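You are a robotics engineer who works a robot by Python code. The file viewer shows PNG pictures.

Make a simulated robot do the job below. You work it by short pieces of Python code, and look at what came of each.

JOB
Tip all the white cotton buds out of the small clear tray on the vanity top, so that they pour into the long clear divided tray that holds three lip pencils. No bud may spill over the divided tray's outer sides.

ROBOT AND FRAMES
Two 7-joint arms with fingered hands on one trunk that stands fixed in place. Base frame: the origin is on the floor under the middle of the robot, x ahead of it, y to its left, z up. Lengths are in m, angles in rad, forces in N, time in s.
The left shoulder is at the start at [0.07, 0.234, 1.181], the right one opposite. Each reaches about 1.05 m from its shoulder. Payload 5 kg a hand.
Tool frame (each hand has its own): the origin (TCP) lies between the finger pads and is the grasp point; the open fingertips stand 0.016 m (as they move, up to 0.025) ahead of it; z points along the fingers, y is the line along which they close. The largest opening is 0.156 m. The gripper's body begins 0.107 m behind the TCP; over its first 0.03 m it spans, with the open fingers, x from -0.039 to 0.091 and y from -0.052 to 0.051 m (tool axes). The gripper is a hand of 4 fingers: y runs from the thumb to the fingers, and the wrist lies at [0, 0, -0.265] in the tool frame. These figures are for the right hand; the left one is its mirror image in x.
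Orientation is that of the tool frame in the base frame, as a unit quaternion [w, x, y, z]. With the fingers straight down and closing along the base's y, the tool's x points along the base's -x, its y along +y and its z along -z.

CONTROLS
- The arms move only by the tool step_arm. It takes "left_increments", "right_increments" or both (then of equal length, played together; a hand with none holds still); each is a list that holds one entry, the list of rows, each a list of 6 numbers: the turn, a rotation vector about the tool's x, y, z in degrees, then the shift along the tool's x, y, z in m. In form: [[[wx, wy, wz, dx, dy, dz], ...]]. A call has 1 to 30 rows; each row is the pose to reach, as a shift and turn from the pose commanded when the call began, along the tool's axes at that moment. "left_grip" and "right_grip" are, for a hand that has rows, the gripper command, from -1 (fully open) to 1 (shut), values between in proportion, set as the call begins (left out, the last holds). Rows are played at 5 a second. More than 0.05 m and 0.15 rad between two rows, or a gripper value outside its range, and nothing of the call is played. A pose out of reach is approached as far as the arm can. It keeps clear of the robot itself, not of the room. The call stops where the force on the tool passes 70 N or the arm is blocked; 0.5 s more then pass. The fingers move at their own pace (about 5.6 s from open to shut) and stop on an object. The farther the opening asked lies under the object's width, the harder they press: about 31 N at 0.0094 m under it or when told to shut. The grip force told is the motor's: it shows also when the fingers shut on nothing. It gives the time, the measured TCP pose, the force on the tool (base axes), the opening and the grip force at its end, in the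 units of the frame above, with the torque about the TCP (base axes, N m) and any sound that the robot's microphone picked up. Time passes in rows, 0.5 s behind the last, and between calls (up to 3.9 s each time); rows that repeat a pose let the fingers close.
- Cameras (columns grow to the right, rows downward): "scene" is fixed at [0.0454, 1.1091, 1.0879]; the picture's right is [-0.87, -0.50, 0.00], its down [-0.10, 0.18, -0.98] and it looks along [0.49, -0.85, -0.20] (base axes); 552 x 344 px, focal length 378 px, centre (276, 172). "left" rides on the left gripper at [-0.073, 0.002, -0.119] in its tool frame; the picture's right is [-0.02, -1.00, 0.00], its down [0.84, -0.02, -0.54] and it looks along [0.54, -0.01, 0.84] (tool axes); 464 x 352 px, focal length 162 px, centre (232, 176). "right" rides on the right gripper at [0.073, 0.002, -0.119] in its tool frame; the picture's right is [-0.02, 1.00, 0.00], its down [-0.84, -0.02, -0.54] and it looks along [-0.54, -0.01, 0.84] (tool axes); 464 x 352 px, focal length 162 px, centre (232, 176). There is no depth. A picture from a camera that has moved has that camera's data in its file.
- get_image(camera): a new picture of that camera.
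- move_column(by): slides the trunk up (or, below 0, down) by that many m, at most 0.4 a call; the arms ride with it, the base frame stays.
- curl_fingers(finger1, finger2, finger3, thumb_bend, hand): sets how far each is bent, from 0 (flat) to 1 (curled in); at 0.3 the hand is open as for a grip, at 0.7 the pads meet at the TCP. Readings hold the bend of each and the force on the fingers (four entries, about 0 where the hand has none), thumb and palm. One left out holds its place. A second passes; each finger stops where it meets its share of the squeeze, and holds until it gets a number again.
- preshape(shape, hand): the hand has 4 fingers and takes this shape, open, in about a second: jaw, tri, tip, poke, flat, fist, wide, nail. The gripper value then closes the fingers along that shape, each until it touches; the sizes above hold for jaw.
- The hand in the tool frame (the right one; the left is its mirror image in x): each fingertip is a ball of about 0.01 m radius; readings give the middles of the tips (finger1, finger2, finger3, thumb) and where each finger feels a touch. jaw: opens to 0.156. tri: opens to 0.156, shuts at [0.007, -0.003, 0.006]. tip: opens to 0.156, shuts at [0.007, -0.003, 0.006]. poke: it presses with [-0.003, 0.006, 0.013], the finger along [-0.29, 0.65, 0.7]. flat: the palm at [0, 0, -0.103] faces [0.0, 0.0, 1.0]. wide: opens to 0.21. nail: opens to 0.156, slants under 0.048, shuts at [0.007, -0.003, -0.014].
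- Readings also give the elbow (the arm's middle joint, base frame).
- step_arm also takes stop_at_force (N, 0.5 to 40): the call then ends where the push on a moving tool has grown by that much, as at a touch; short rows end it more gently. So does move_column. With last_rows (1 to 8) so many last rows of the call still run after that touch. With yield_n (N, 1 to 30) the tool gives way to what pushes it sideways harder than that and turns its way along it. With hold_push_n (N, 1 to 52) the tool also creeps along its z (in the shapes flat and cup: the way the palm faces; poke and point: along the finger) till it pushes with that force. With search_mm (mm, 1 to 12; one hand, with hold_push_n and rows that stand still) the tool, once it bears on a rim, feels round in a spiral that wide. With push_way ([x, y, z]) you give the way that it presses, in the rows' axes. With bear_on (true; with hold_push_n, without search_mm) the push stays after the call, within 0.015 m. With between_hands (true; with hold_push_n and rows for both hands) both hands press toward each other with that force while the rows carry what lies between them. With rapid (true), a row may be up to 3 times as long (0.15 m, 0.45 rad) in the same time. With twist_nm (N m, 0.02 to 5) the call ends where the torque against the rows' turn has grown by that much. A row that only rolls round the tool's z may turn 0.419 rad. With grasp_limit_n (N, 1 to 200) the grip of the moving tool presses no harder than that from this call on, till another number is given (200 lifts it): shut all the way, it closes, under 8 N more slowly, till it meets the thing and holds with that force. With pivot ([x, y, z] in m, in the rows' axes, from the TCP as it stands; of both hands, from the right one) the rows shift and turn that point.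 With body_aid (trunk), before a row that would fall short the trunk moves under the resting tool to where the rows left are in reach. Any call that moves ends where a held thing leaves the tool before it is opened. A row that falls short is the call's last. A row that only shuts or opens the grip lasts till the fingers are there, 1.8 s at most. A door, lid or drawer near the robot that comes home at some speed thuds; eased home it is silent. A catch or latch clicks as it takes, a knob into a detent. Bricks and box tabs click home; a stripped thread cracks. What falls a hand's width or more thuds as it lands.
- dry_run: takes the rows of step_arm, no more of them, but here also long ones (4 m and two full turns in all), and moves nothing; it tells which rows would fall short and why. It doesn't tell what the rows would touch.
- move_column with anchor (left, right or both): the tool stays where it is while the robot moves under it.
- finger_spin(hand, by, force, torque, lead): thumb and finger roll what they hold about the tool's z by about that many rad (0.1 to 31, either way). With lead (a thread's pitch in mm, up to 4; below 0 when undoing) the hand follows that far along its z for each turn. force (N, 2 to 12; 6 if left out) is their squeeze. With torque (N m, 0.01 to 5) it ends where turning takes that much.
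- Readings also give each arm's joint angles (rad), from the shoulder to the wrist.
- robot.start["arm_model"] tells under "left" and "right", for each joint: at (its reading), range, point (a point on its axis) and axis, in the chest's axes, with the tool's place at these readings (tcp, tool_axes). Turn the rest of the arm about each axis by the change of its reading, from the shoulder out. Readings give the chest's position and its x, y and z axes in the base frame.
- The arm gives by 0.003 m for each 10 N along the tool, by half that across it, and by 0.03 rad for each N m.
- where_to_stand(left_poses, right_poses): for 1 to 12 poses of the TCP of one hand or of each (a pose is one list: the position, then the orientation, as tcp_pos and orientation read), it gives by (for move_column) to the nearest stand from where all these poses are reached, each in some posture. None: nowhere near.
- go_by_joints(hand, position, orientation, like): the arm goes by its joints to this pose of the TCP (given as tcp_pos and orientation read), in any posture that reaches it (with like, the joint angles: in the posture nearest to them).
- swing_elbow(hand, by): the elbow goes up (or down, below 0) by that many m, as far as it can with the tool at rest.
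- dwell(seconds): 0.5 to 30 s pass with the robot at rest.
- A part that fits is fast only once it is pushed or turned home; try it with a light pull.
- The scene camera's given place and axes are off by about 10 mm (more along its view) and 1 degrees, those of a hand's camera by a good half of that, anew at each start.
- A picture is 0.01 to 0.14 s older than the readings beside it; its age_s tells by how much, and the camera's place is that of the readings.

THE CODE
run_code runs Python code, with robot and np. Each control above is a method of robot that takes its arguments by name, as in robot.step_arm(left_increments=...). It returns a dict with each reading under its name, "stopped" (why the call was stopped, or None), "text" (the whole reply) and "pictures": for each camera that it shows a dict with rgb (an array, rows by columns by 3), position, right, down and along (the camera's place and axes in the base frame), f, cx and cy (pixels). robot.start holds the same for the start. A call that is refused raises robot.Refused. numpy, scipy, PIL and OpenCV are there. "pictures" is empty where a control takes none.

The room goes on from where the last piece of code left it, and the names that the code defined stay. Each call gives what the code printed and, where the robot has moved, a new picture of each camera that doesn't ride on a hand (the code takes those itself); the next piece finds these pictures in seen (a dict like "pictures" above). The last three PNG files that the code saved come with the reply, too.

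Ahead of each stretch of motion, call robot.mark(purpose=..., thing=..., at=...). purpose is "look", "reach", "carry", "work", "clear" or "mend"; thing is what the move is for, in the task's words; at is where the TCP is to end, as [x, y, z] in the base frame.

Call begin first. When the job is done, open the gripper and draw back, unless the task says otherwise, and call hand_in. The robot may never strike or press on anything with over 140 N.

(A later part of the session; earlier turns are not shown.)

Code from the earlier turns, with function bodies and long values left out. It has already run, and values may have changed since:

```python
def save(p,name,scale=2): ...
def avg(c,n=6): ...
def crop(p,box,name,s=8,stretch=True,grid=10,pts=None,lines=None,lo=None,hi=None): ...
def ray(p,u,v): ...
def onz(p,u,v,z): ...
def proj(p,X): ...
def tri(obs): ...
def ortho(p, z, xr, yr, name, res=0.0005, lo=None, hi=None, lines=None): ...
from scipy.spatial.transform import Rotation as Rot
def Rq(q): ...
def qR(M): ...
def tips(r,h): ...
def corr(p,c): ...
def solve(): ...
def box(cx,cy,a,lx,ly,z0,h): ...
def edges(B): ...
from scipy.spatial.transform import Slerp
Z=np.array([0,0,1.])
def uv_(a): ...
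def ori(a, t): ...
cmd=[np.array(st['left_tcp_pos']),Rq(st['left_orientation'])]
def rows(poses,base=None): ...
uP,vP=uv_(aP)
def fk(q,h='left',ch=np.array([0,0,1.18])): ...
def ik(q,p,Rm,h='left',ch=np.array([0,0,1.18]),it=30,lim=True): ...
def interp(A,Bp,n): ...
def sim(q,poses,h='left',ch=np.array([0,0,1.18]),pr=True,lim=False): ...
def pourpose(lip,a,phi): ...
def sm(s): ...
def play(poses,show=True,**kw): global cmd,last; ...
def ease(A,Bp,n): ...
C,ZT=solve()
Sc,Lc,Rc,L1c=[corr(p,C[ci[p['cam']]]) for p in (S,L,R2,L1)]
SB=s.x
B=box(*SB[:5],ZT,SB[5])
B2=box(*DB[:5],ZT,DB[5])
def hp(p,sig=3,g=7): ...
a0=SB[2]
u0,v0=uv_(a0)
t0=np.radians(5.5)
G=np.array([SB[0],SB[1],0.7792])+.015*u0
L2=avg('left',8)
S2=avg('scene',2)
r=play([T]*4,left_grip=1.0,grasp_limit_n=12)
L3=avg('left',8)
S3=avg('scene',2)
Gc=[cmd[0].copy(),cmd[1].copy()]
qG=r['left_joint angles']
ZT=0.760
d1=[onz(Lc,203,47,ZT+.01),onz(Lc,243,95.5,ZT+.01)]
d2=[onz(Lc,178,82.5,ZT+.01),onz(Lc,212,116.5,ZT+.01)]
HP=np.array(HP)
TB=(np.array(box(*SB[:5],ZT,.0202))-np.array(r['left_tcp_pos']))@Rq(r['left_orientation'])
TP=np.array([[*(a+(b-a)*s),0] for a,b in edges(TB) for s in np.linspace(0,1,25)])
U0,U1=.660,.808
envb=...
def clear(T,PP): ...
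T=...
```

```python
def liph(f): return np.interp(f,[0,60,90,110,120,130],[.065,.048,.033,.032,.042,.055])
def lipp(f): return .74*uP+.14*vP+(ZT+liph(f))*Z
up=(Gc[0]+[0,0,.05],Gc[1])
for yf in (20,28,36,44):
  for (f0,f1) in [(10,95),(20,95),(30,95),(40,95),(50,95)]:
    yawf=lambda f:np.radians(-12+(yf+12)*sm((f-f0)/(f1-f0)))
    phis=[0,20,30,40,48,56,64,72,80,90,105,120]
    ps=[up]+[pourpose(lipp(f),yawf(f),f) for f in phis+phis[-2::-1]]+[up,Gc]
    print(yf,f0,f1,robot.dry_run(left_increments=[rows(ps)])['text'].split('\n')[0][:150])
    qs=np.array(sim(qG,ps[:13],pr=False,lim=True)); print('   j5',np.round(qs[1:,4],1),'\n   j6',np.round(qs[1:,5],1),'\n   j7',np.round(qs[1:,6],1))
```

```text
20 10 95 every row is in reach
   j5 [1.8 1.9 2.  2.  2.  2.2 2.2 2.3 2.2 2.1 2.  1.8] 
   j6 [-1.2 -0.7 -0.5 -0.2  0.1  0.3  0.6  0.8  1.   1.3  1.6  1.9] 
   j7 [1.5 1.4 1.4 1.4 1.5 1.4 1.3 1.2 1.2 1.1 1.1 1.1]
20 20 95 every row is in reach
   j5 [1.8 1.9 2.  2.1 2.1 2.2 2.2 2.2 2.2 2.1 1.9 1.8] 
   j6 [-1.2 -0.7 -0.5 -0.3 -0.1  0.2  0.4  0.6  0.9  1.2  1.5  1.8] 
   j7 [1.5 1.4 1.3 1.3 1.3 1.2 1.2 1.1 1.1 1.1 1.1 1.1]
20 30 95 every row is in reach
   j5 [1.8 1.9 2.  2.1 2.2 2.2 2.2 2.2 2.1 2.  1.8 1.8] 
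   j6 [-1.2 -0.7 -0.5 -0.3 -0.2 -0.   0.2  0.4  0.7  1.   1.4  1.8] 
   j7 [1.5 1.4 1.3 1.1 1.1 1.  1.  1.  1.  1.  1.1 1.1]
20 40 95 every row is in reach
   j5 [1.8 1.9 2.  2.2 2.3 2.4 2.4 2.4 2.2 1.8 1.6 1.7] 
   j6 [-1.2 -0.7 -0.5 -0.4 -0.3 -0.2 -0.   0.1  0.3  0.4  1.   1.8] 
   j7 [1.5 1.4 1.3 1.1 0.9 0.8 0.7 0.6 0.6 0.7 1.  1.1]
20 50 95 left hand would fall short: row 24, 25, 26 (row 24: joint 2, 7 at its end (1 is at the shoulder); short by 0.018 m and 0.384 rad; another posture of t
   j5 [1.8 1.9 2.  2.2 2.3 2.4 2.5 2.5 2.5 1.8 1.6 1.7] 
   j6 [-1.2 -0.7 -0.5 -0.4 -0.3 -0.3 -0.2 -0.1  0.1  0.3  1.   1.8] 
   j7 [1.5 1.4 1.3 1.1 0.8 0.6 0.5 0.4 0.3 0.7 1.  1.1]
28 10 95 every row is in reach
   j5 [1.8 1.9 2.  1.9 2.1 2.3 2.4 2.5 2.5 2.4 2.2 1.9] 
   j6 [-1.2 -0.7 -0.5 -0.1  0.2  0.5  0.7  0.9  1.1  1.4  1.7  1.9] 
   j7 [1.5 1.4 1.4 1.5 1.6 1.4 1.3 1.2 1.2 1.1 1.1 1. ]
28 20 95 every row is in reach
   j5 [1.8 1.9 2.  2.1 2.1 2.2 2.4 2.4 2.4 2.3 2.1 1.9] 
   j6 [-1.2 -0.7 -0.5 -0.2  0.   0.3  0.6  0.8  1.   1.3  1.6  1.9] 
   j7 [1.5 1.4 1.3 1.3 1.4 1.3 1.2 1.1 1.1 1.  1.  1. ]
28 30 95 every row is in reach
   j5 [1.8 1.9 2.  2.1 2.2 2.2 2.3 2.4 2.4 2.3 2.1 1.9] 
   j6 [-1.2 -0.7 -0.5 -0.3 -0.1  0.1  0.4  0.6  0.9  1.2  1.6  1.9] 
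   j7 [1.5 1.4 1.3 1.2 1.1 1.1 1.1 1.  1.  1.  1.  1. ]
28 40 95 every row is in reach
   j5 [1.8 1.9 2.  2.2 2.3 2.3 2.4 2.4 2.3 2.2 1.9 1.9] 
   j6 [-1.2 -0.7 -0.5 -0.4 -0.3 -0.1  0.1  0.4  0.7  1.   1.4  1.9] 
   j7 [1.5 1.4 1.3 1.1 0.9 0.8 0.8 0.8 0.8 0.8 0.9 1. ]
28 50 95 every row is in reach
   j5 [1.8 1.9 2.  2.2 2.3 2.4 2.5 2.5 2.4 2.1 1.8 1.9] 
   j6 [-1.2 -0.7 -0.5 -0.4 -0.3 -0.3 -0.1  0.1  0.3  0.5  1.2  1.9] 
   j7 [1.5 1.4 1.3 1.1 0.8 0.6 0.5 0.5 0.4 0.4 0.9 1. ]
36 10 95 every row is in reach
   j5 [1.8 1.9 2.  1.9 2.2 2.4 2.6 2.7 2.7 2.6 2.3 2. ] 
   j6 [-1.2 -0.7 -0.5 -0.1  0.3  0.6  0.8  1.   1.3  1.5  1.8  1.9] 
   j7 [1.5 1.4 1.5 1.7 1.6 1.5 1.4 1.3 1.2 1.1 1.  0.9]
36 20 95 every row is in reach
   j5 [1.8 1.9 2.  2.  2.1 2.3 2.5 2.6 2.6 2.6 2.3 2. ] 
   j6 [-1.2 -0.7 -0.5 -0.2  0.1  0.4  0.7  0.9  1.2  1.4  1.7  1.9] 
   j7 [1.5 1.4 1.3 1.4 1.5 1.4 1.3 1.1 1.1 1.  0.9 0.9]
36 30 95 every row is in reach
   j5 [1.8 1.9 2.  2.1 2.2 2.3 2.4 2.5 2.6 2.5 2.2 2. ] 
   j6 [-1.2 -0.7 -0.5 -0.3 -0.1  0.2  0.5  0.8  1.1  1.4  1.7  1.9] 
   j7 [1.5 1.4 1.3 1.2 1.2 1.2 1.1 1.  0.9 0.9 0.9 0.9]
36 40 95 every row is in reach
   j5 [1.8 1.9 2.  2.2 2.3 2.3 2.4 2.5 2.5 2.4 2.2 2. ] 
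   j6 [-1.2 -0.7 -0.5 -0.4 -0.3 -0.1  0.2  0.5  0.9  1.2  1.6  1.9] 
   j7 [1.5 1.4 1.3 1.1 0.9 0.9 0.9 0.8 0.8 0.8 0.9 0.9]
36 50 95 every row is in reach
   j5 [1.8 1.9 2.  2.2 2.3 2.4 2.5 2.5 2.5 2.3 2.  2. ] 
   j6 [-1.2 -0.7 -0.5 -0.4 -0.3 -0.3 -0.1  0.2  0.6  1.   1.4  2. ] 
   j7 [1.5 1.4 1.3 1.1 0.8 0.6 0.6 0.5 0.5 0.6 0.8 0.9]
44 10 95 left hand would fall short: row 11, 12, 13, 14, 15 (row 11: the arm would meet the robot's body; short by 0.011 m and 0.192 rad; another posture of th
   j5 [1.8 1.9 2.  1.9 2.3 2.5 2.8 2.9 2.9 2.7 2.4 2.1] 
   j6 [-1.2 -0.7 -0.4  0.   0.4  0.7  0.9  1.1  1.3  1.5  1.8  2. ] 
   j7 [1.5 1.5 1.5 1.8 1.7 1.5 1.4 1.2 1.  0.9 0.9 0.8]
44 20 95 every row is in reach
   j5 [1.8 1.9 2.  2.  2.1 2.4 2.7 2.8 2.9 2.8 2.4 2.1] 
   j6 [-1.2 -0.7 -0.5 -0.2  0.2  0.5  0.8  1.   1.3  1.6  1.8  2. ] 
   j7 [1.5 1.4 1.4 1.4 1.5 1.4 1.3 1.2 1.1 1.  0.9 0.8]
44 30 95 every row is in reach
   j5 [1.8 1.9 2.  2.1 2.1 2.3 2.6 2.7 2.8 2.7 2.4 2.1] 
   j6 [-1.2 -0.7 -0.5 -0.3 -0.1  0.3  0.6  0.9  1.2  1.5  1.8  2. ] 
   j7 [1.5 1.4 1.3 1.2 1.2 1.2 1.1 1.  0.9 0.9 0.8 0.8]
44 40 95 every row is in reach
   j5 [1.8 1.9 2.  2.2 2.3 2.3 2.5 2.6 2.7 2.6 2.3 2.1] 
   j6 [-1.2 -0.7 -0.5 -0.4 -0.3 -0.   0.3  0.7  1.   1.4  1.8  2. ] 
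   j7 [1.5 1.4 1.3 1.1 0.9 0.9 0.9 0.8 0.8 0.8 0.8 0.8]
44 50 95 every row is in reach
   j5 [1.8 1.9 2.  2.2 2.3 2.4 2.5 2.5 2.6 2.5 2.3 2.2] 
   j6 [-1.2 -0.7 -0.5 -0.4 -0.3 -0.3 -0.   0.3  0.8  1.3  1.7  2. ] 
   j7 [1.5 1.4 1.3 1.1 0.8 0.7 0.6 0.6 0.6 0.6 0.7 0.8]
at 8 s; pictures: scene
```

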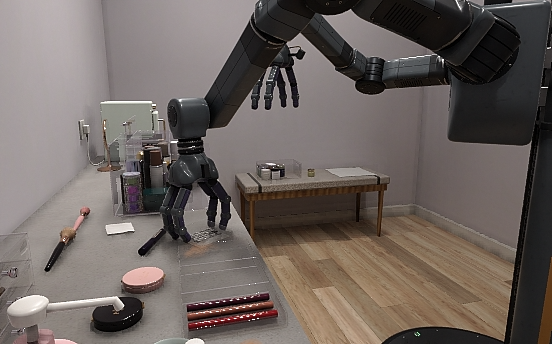

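```python
print('pump',tri([(Lc,38,127),(Sc,28,308)]),tri([(Lc,80,149),(Sc,122,306)]))
yawf=lambda f:np.radians(-12+48*sm((f-30)/65))
def liph(f): return np.interp(f,[0,30,60,90,110,120,130],[.066,.059,.047,.033,.033,.043,.06])
def lipp(f): return np.interp(f,[0,90,115],[.745,.745,.736])*uP+np.interp(f,[0,40,90],[.12,.134,.138])*vP+(ZT+liph(f))*Z
PP=lambda f:pourpose(lipp(f),yawf(f),f)
def bez(Ps,s):
    Ps=[np.array(p) for p in Ps]
    while len(Ps)>1: Ps=[a+(b-a)*s for a,b in zip(Ps[:-1],Ps[1:])]
    return Ps[0]
E=PP(0); ctrl=[Gc[0],Gc[0]+[0,0,.04],Gc[0]+[0,0,.07],E[0]+[0.03,-.03,.008],E[0]]
n=17; sl=Slerp([0,1],Rot.from_matrix([Gc[1],E[1]]))
ss=np.arange(1,n+1)/n; ss=.5*ss+.5*sm(ss)
carry=[(bez(ctrl,s),sl(s).as_matrix()) for s in ss]
cl=[min(clear(T,HP),clear(T,TP)) for T in carry]; print(np.round(cl,3))
print([ (f,round(clear(PP(f),HP),3),round(clear(PP(f),TP),3)) for f in range(0,131,10)])
assert min(cl[3:])>.015
robot.mark(purpose='carry',thing='small clear tray with cotton buds',at=E[0].tolist())
r=play(carry)
def look(n=6):
    global Ln,Sn
    Ln=corr(avg('left',n),C[1]); Sn=corr(avg('scene',2),C[0])
    W=TB@Rq(last['left_orientation']).T+np.array(last['left_tcp_pos'])
    crop(Ln,(110,100,350,320),'a.png',5,pts=list(W)+B2,lo=30,hi=220)
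    crop(Sn,(140,190,320,344),'b.png',7,pts=list(W),lo=20,hi=200)
look()
```

```text
pump (array([0.35384165, 0.96368302, 0.9184444 ]), [[-0.4, -0.1], [0.6, 0.2]]) (array([0.30263389, 0.91170457, 0.90788927]), [[-0.9, -0.4], [2.0, 0.3]])
[0.005 0.011 0.019 0.02  0.02  0.021 0.025 0.029 0.032 0.033 0.033 0.032
 0.03  0.028 0.027 0.025 0.024]
[(0, np.float64(0.028), np.float64(0.024)), (10, np.float64(0.033), np.float64(0.022)), (20, np.float64(0.038), np.float64(0.021)), (30, np.float64(0.042), np.float64(0.02)), (40, np.float64(0.045), np.float64(0.018)), (50, np.float64(0.046), np.float64(0.016)), (60, np.float64(0.048), np.float64(0.015)), (70, np.float64(0.047), np.float64(0.014)), (80, np.float64(0.044), np.float64(0.012)), (90, np.float64(0.041), np.float64(0.011)), (100, np.float64(0.031), np.float64(0.011)), (110, np.float64(0.018), np.float64(0.011)), (120, np.float64(0.013), np.float64(0.021)), (130, np.float64(0.012), np.float64(0.038))]
stopped: None err [ 0.0001 -0.0007 -0.0009] [0.001 0.005 0.003]
time: 11.8
left_tcp_pos: [0.5075, 0.5959, 0.8251]
left_orientation: [-0.05, 0.103, 0.993, 0.005]
left_force: [0.2, -0.1, -0.4]
left_wrist_torque: [-0.04, -0.02, 0.03]
left_finger_gap: 0.0852
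left_gripper_force: 12.0
left_shape: jaw
left_bend: [0.49, 0.49, 0.48, 0.48]
left_finger forces: [10.2, 10.1, 10.3, 0.0, 10.0, 0.0]
left_fingertips: [[-0.022, 0.0508, 0.0059], [0.0222, 0.0515, 0.0063], [0.0214, -0.053, 0.0048], [-0.0226, -0.0528, 0.0062]]
left_touch: [[-0.0218, 0.0446, 0.0064], [0.0217, 0.0444, 0.0057], [0.0224, -0.0463, 0.0063], [-0.0229, -0.046, 0.0058]]
left_joint angles: [-0.356, 1.881, -0.045, 1.773, 1.796, -1.213, 1.564]
left_elbow: [0.139, 0.5696, 1.2687]
left joints allow a turn about the tool's z of: [4.538, -1.745]
trunk travel left (down, up): [-0.566, 0.374]
chest position: [0.001, 0.0007, 1.1802]
chest axes: [[1.0, 0.0, 0.0], [0.0, 1.0, -0.0004], [0.0, 0.0004, 1.0]]
noise 4.4015245
noise 0.41045773
at 12 s; pictures: scene, a.png, b.png
```

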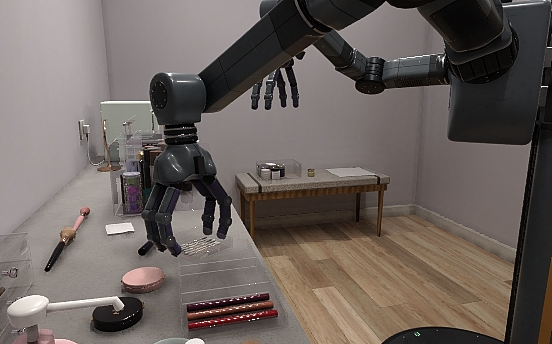

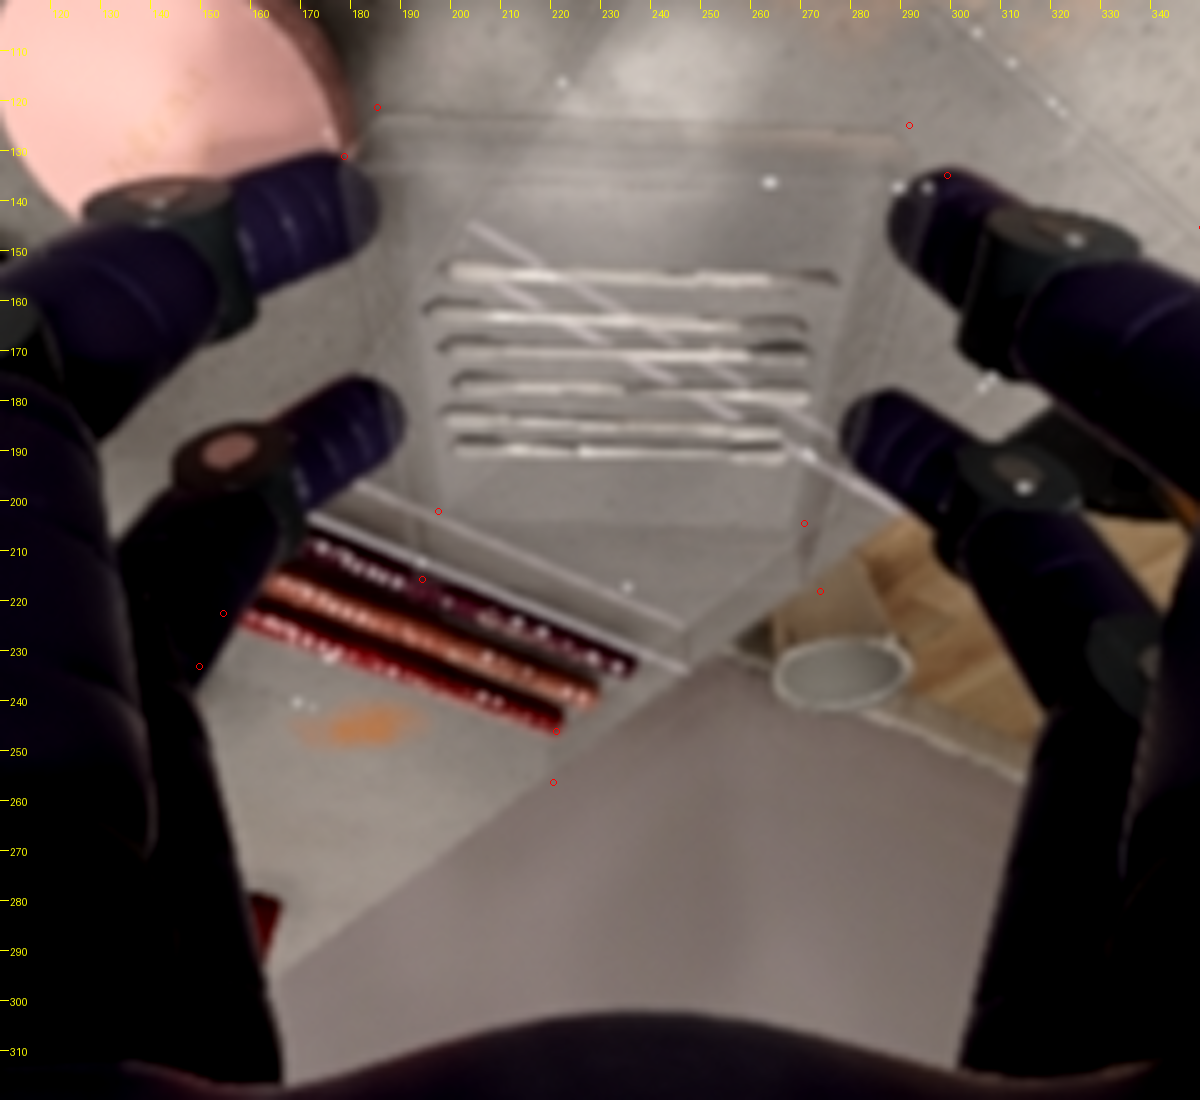

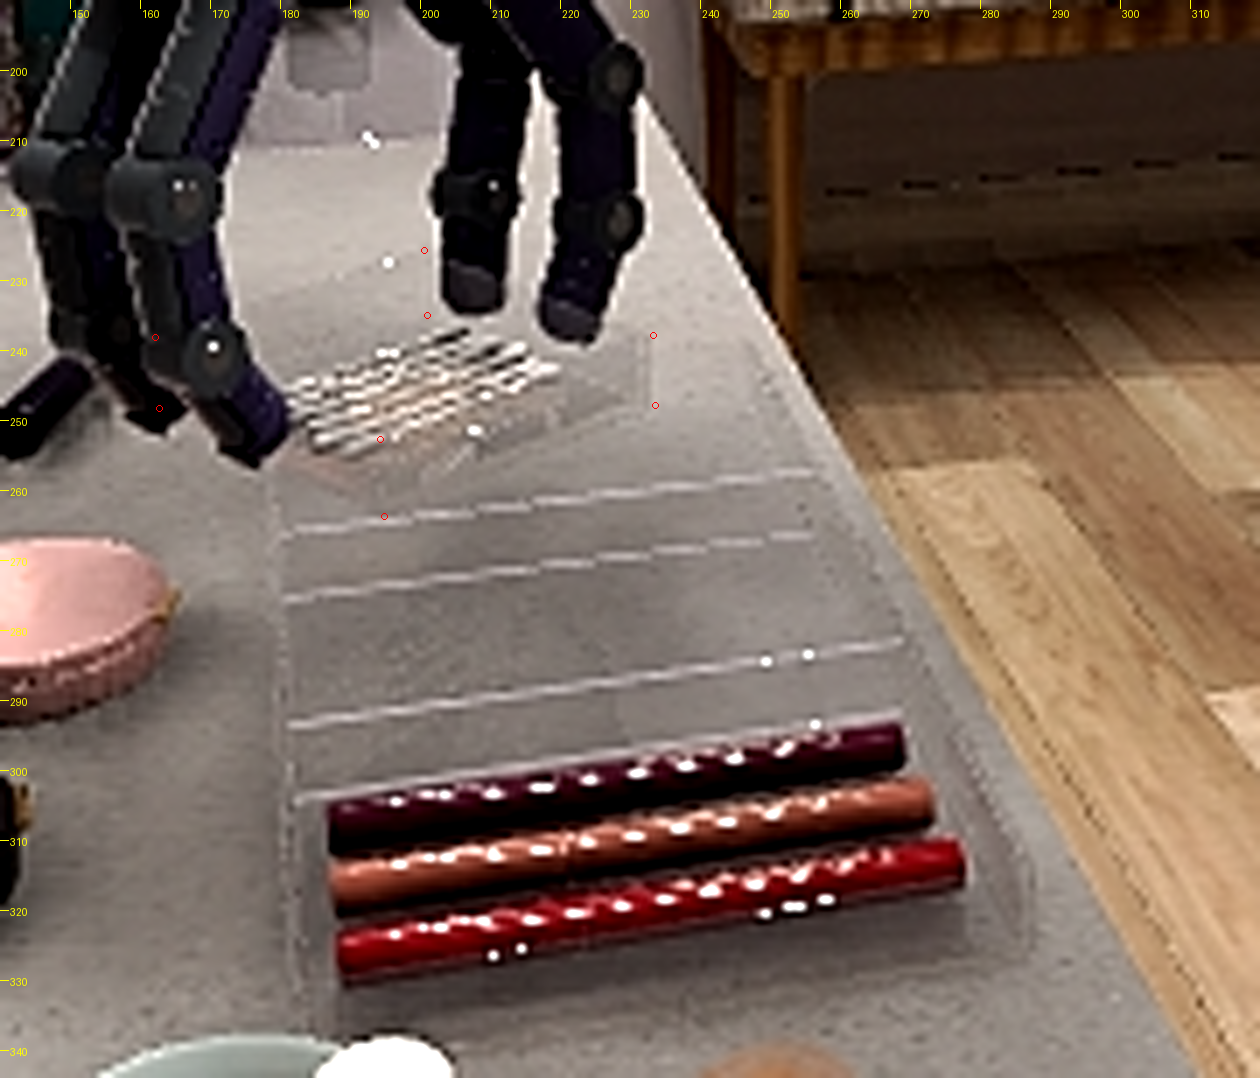

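```python
fs=[1.5,4.5,8.5,13,17.5,22,26.5,31,35,39,42.5,46,49.5,53,56,59,62,64.5,67,69,70]
ps=[PP(f) for f in fs]
d=robot.dry_run(left_increments=[rows(ps+[PP(f) for f in (76,82,88,94,100,110,120,130)])]); print(d['text'])
assert d['text'].startswith('every')
robot.mark(purpose='work',thing='pour the cotton buds into the long clear divided tray',at=PP(108)[0].tolist())
r=play(ps); look()
```

```text
every row is in reach
left fingertips at the last pose, as now bent (base frame): [[0.355, 0.629, 0.891], [0.375, 0.643, 0.855], [0.436, 0.559, 0.855], [0.416, 0.545, 0.891]]
stopped: None err [-0.0002  0.0008  0.0012] [ 0.003 -0.001  0.002]
time: 16.4
left_tcp_pos: [0.4531, 0.6302, 0.8643]
left_orientation: [0.526, -0.148, 0.832, 0.095]
left_force: [-0.3, 0.4, -0.5]
left_wrist_torque: [-0.01, 0.02, 0.0]
left_finger_gap: 0.0852
left_gripper_force: 11.4
left_shape: jaw
left_bend: [0.49, 0.49, 0.48, 0.48]
left_finger forces: [10.2, 10.1, 10.3, 0.0, 9.8, 0.1]
left_fingertips: [[-0.022, 0.0508, 0.0059], [0.0222, 0.0515, 0.0063], [0.0214, -0.053, 0.0048], [-0.0226, -0.0528, 0.0062]]
left_touch: [[-0.0221, 0.0441, 0.0054], [0.0222, 0.0439, 0.0062], [0.0221, -0.0463, 0.0067], [-0.0224, -0.046, 0.0063]]
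left_joint angles: [0.246, 2.211, -1.157, 2.337, 2.532, 0.735, 1.056]
left_elbow: [0.036, 0.5327, 1.3643]
left joints allow a turn about the tool's z of: [4.538, -2.618]
trunk travel left (down, up): [-0.566, 0.374]
chest position: [0.0012, 0.0003, 1.1802]
chest axes: [[1.0, 0.0, -0.0002], [0.0, 1.0, -0.0001], [0.0002, 0.0001, 1.0]]
noise 2.0208821
noise 0.410786
at 16 s; pictures: scene, a.png, b.png
```

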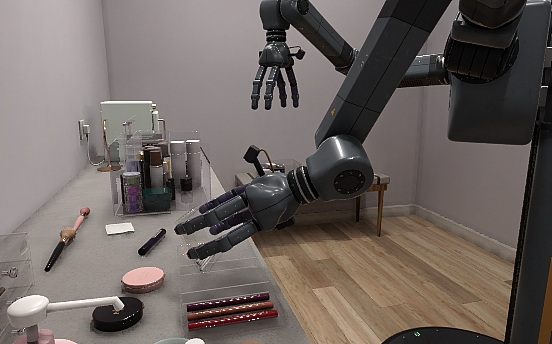

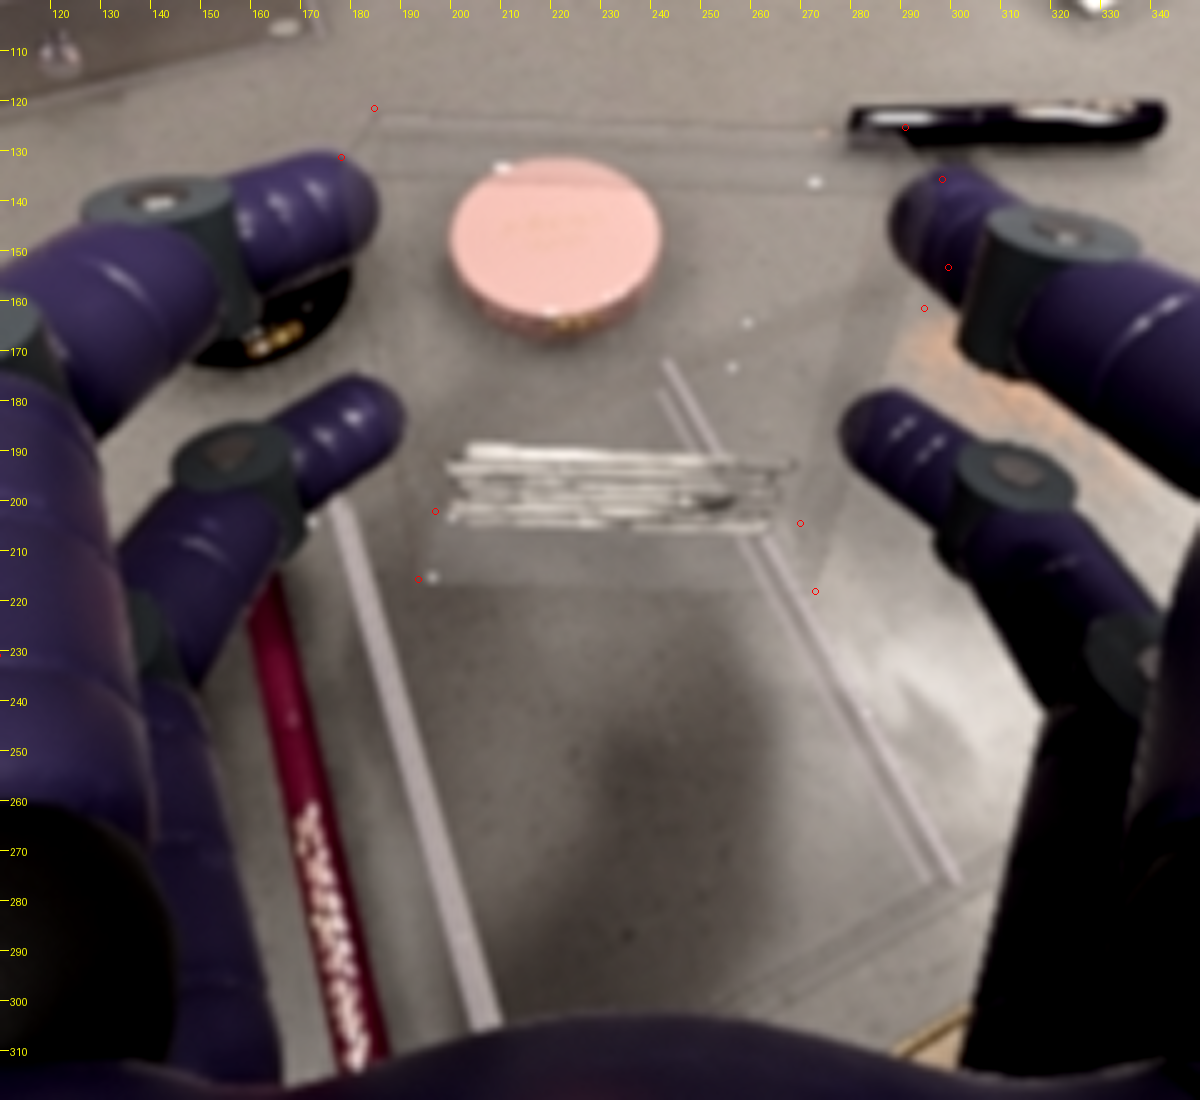

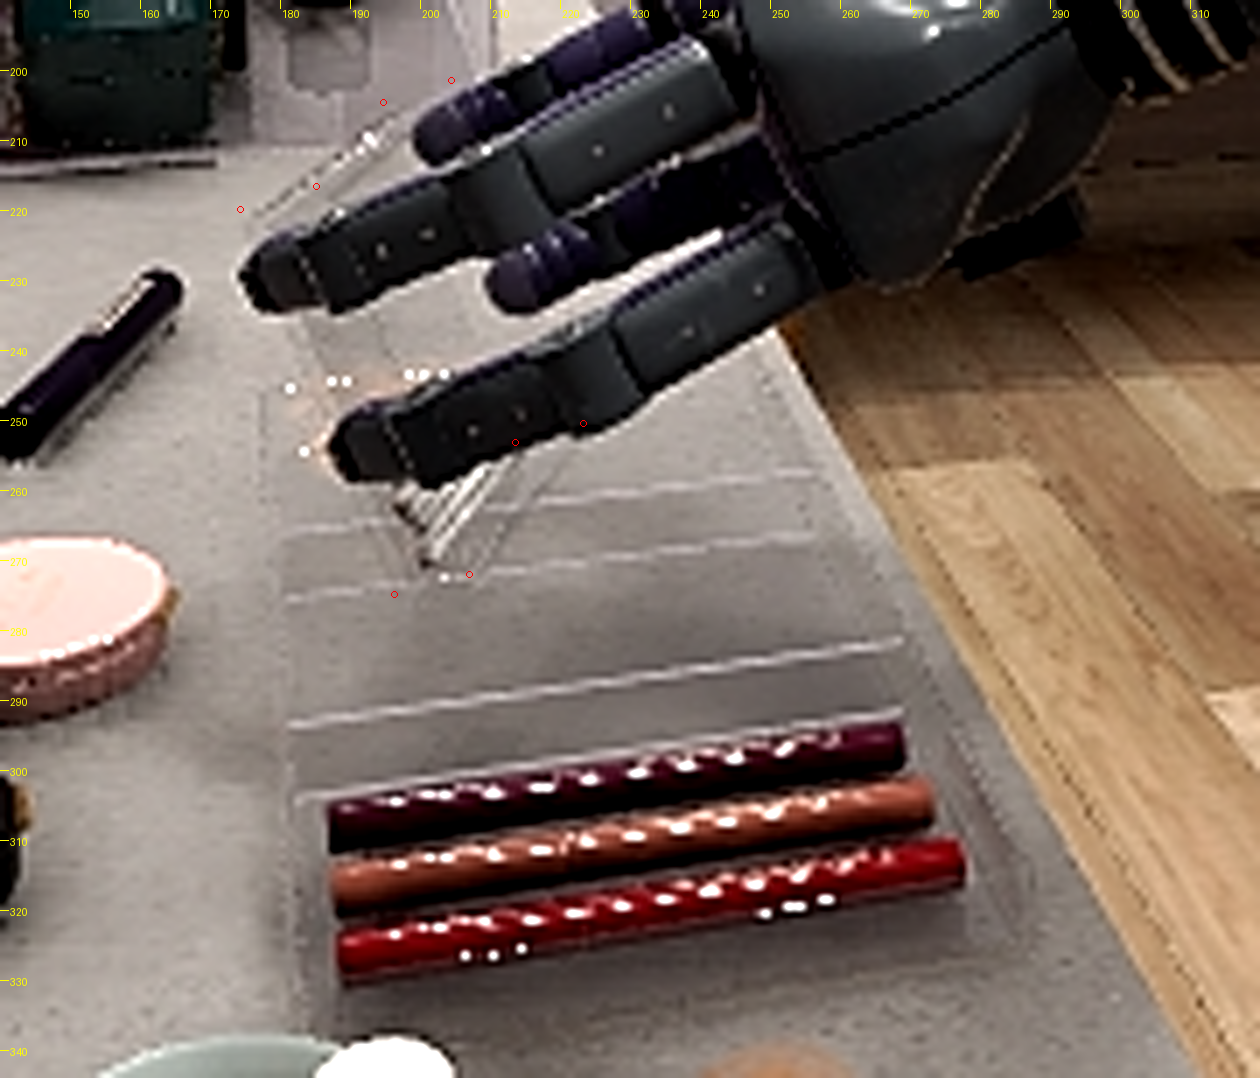

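```python
Rm=Rq(last['left_orientation']); pm=np.array(last['left_tcp_pos'])
W=HP[:,:3]@Rm.T+pm
crop(Sn,(160,120,400,290),'a.png',5,pts=list(W),lo=0,hi=140)
for uv in [(266,231.5),(278,230),(294.5,223),(322,203),(350,198.5),(223,252)]:
    o,d=ray(Sn,*uv); o=Rm.T@(o-pm); d=Rm.T@d
    print(uv,[np.round(o+d*(y-o[1])/d[1],3) for y in (0,.04)])
ls=[(U0*uP+v*vP+(ZT+h)*Z,U1*uP+v*vP+(ZT+h)*Z) for v in (.093,.193) for h in (.003,.022)]+[(u*uP-.005*vP+(ZT+h)*Z,u*uP+.2*vP+(ZT+h)*Z) for u in (U0,U1) for h in (0,.022)]
crop(Ln,(110,100,350,320),'b.png',5,lines=ls,lo=30,hi=220)
print('handle',tri([(Lc,257,96),(Ln,314,299)]),[ (q@uP,q@vP) for q in [onz(Lc,257,97,.70),onz(Lc,226,126,.70)]])
```

```text
(266, 231.5) [array([ 0.049,  0.   , -0.101]), array([ 0.038,  0.04 , -0.115])]
(278, 230) [array([ 0.054,  0.   , -0.121]), array([ 0.043,  0.04 , -0.133])]
(294.5, 223) [array([ 0.053,  0.   , -0.152]), array([ 0.042,  0.04 , -0.162])]
(322, 203) [array([ 0.039,  0.   , -0.208]), array([ 0.029,  0.04 , -0.214])]
(350, 198.5) [array([ 0.05 ,  0.   , -0.252]), array([ 0.039,  0.04 , -0.256])]
(223, 252) [array([ 0.054,  0.   , -0.014]), array([ 0.043,  0.04 , -0.033])]
handle (array([0.39785946, 0.48675269, 0.70294011]), [[0.3, 0.6], [-0.7, -1.8]]) [(np.float64(0.6246037853971956), np.float64(0.0662494626287366)), (np.float64(0.6266647752532812), np.float64(0.19810516729359734))]
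at 16 s; pictures: a.png, b.png
```

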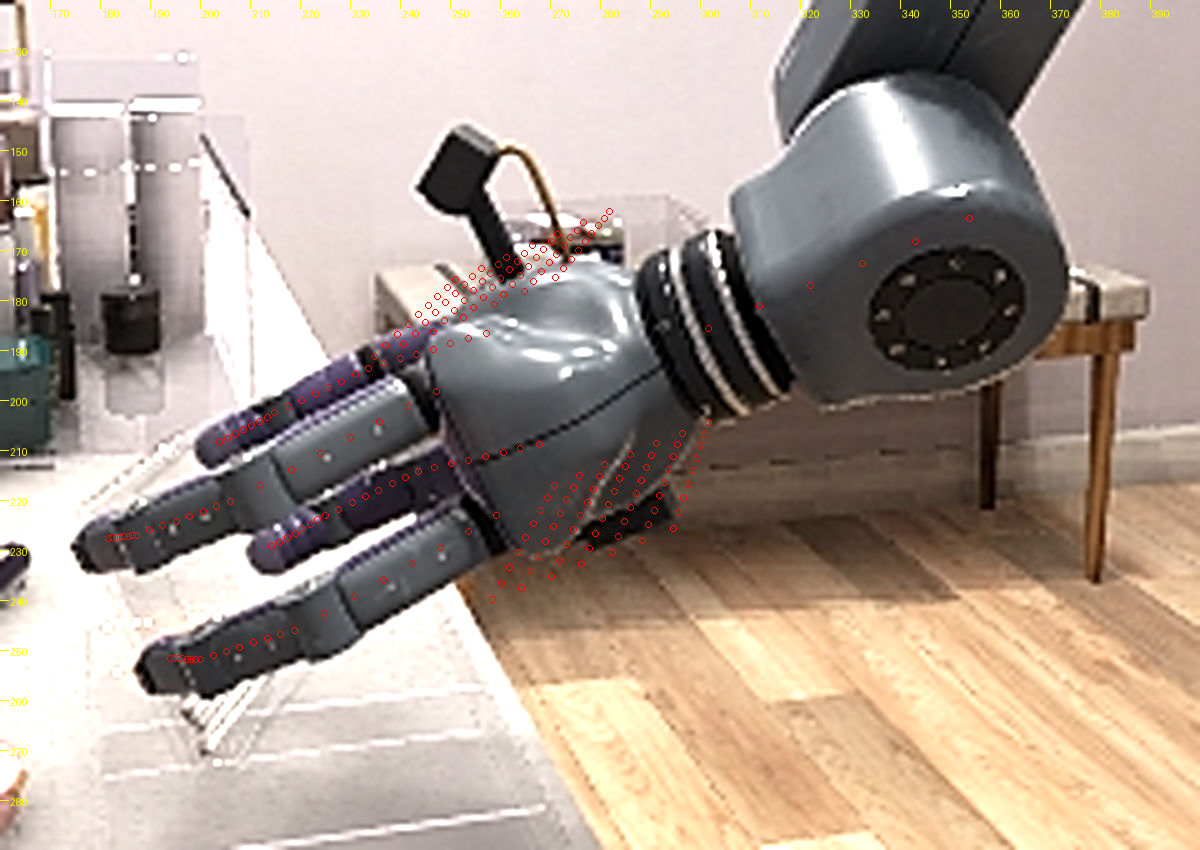

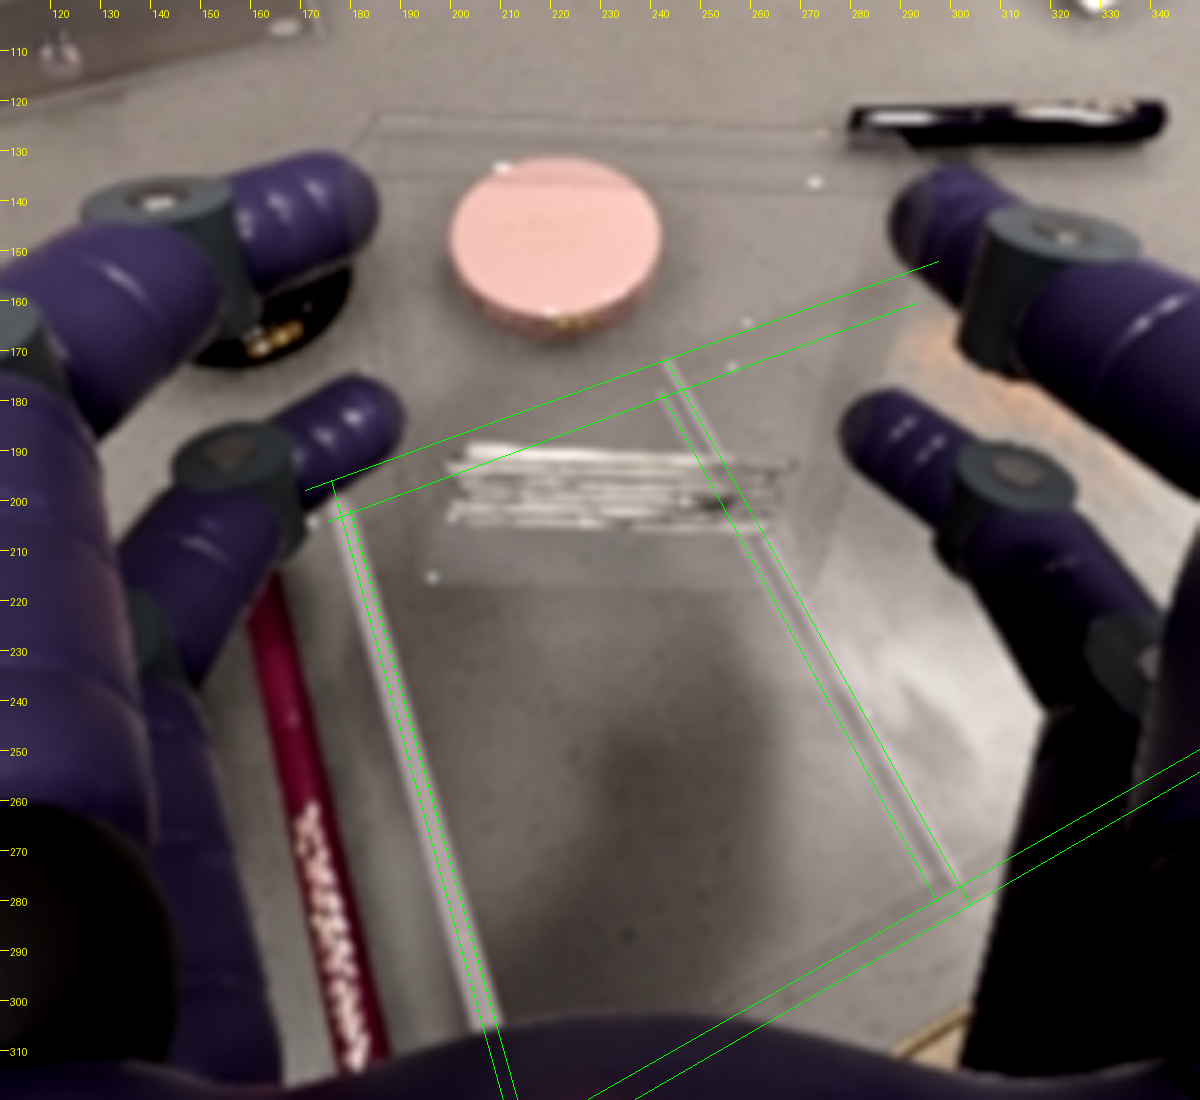

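```python
HP=np.vstack([HP,[[.055,y,z,0] for y in (-.012,0,.012) for z in (-.118,-.135,-.155)]])
def lipp(f): return np.interp(f,[0,90,115],[.745,.745,.736])*uP+np.interp(f,[0,40,70,90],[.12,.134,.1364,.141])*vP+(ZT+liph(f))*Z
print([(f,float(round(clear(PP(f),HP),3))) for f in range(90,136,5)])
fs=[71.5,74,77,80,83,85.5,88,90,92,94,96,98,100,102,104,106,108,110,111.5,112]
r=play([PP(f) for f in fs]); look()
```

```text
[(90, 0.041), (95, 0.037), (100, 0.031), (105, 0.026), (110, 0.018), (115, 0.016), (120, 0.013), (125, 0.013), (130, 0.007), (135, 0.0)]
stopped: None err [ 0.0005  0.0005 -0.0008] [-0.001 -0.    -0.001]
time: 20.5
left_tcp_pos: [0.4045, 0.6057, 0.8542]
left_orientation: [0.762, -0.185, 0.569, 0.247]
left_force: [-0.1, -0.7, -0.7]
left_wrist_torque: [-0.02, 0.01, 0.02]
left_finger_gap: 0.0852
left_gripper_force: 11.8
left_shape: jaw
left_bend: [0.49, 0.49, 0.48, 0.48]
left_finger forces: [10.1, 10.1, 10.3, 0.0, 9.9, 0.0]
left_fingertips: [[-0.022, 0.0508, 0.0059], [0.0222, 0.0515, 0.0063], [0.0214, -0.053, 0.0048], [-0.0226, -0.0528, 0.0062]]
left_touch: [[-0.0231, 0.0447, 0.0069], [0.0212, 0.0443, 0.006], [0.0221, -0.0454, 0.0067], [-0.0221, -0.0463, 0.0059]]
left_joint angles: [0.185, 1.642, -1.367, 2.161, 2.133, 1.834, 0.913]
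left_elbow: [0.0779, 0.5872, 1.1744]
left joints allow a turn about the tool's z of: [3.84, -2.094]
trunk travel left (down, up): [-0.566, 0.374]
chest position: [0.0012, 0.0007, 1.1802]
chest axes: [[1.0, 0.0, -0.0002], [0.0, 1.0, -0.0004], [0.0002, 0.0004, 1.0]]
noise 5.2364025
noise 0.40950456
at 21 s; pictures: scene, a.png, b.png
```

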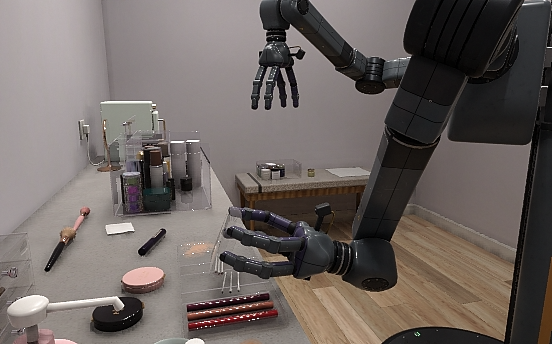

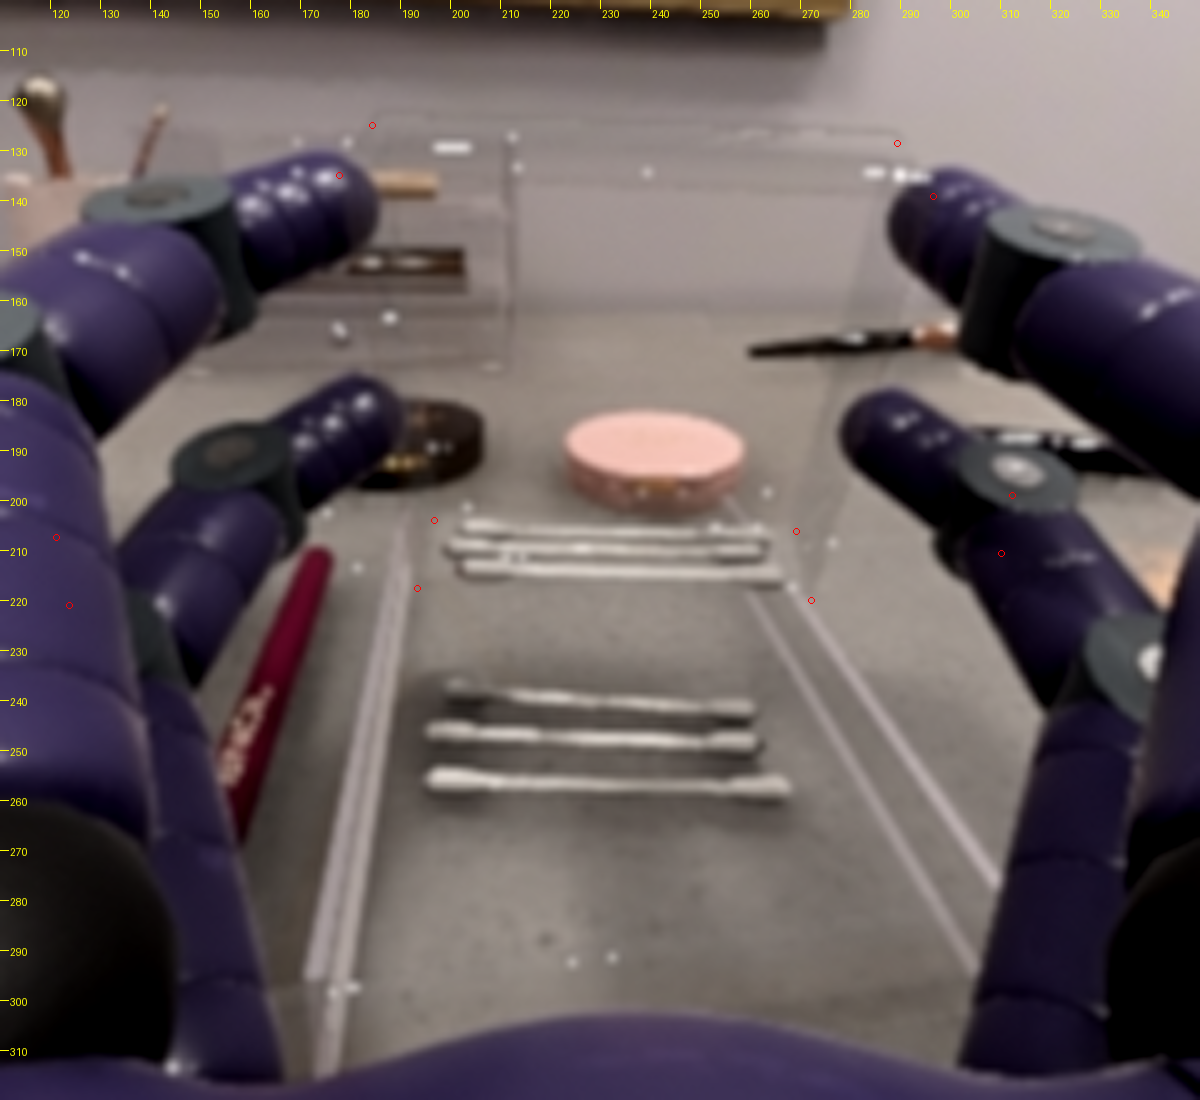

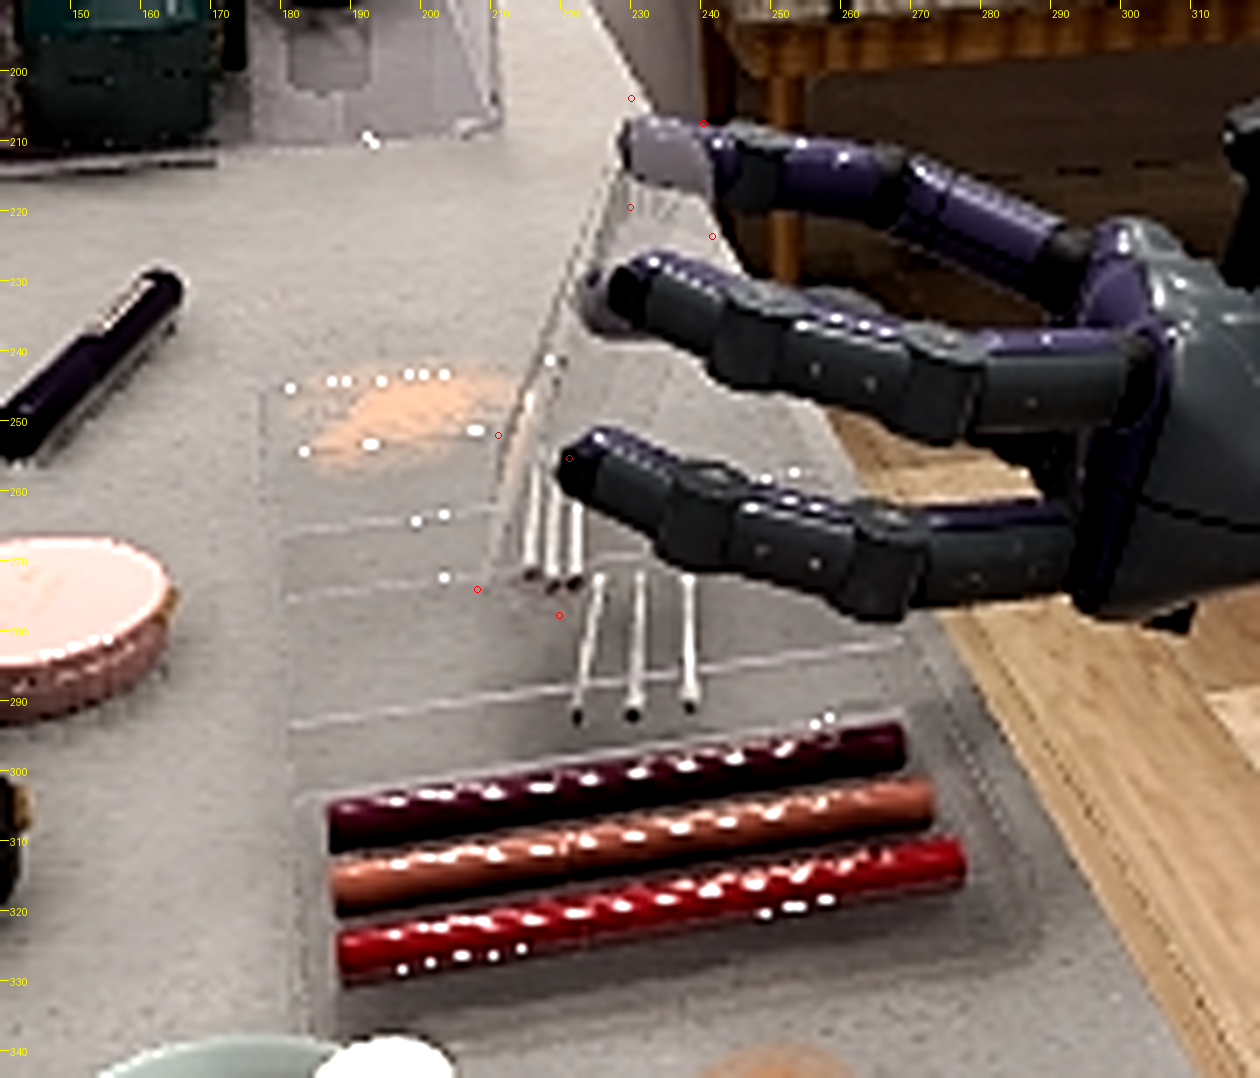

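```python
def liph(f): return np.interp(f,[0,30,60,90,110,112,120,130,140],[.066,.059,.047,.033,.033,.035,.045,.064,.086])
def lipp(f): return np.interp(f,[0,90,115,130],[.745,.745,.736,.733])*uP+np.interp(f,[0,40,70,90],[.12,.134,.1364,.141])*vP+(ZT+liph(f))*Z
yawf=lambda f:np.radians(-12+48*sm((f-30)/65)+np.interp(f,[112,130],[0,3]))
print([(f,float(round(clear(PP(f),HP),3))) for f in range(112,141,4)])
fs=[113,114.5,116.5,118.5,120.5,122.5,124.5,126,127.3,128]
ps=[PP(f) for f in fs]
d=robot.dry_run(left_increments=[rows(ps)]); print(d['text'])
assert d['text'].startswith('every') and min(clear(T,HP) for T in ps)>.011
r=play(ps); look()
```

```text
[(112, 0.018), (116, 0.017), (120, 0.016), (124, 0.017), (128, 0.015), (132, 0.011), (136, 0.007), (140, 0.006)]
every row is in reach
left fingertips at the last pose, as now bent (base frame): [[0.352, 0.627, 0.893], [0.371, 0.642, 0.856], [0.436, 0.561, 0.856], [0.417, 0.546, 0.893]]
stopped: None err [-0.0004  0.0014 -0.0007] [ 0.003 -0.001 -0.   ]
time: 23.3
left_tcp_pos: [0.3895, 0.5933, 0.8705]
left_orientation: [0.828, -0.158, 0.453, 0.291]
left_force: [0.5, 0.4, -1.5]
left_wrist_torque: [-0.02, 0.0, 0.03]
left_finger_gap: 0.0852
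left_gripper_force: 11.8
left_shape: jaw
left_bend: [0.49, 0.49, 0.48, 0.48]
left_finger forces: [10.2, 10.1, 10.3, 0.1, 10.0, 0.0]
left_fingertips: [[-0.022, 0.0508, 0.0059], [0.0222, 0.0515, 0.0063], [0.0214, -0.053, 0.0048], [-0.0226, -0.0528, 0.0062]]
left_touch: [[-0.0221, 0.0439, 0.0064], [0.0218, 0.0443, 0.0062], [0.0212, -0.0458, 0.0057], [-0.0216, -0.0465, 0.0053]]
left_joint angles: [-0.562, 1.445, -0.606, 2.021, 1.864, 2.012, 0.803]
left_elbow: [0.0608, 0.582, 1.1173]
left joints allow a turn about the tool's z of: [3.665, -2.094]
trunk travel left (down, up): [-0.566, 0.374]
chest position: [0.0013, 0.0005, 1.1807]
chest axes: [[1.0, 0.0, -0.0003], [0.0, 1.0, -0.0003], [0.0003, 0.0003, 1.0]]
noise 6.5489597
noise 0.4081836
at 23 s; pictures: scene, a.png, b.png
```

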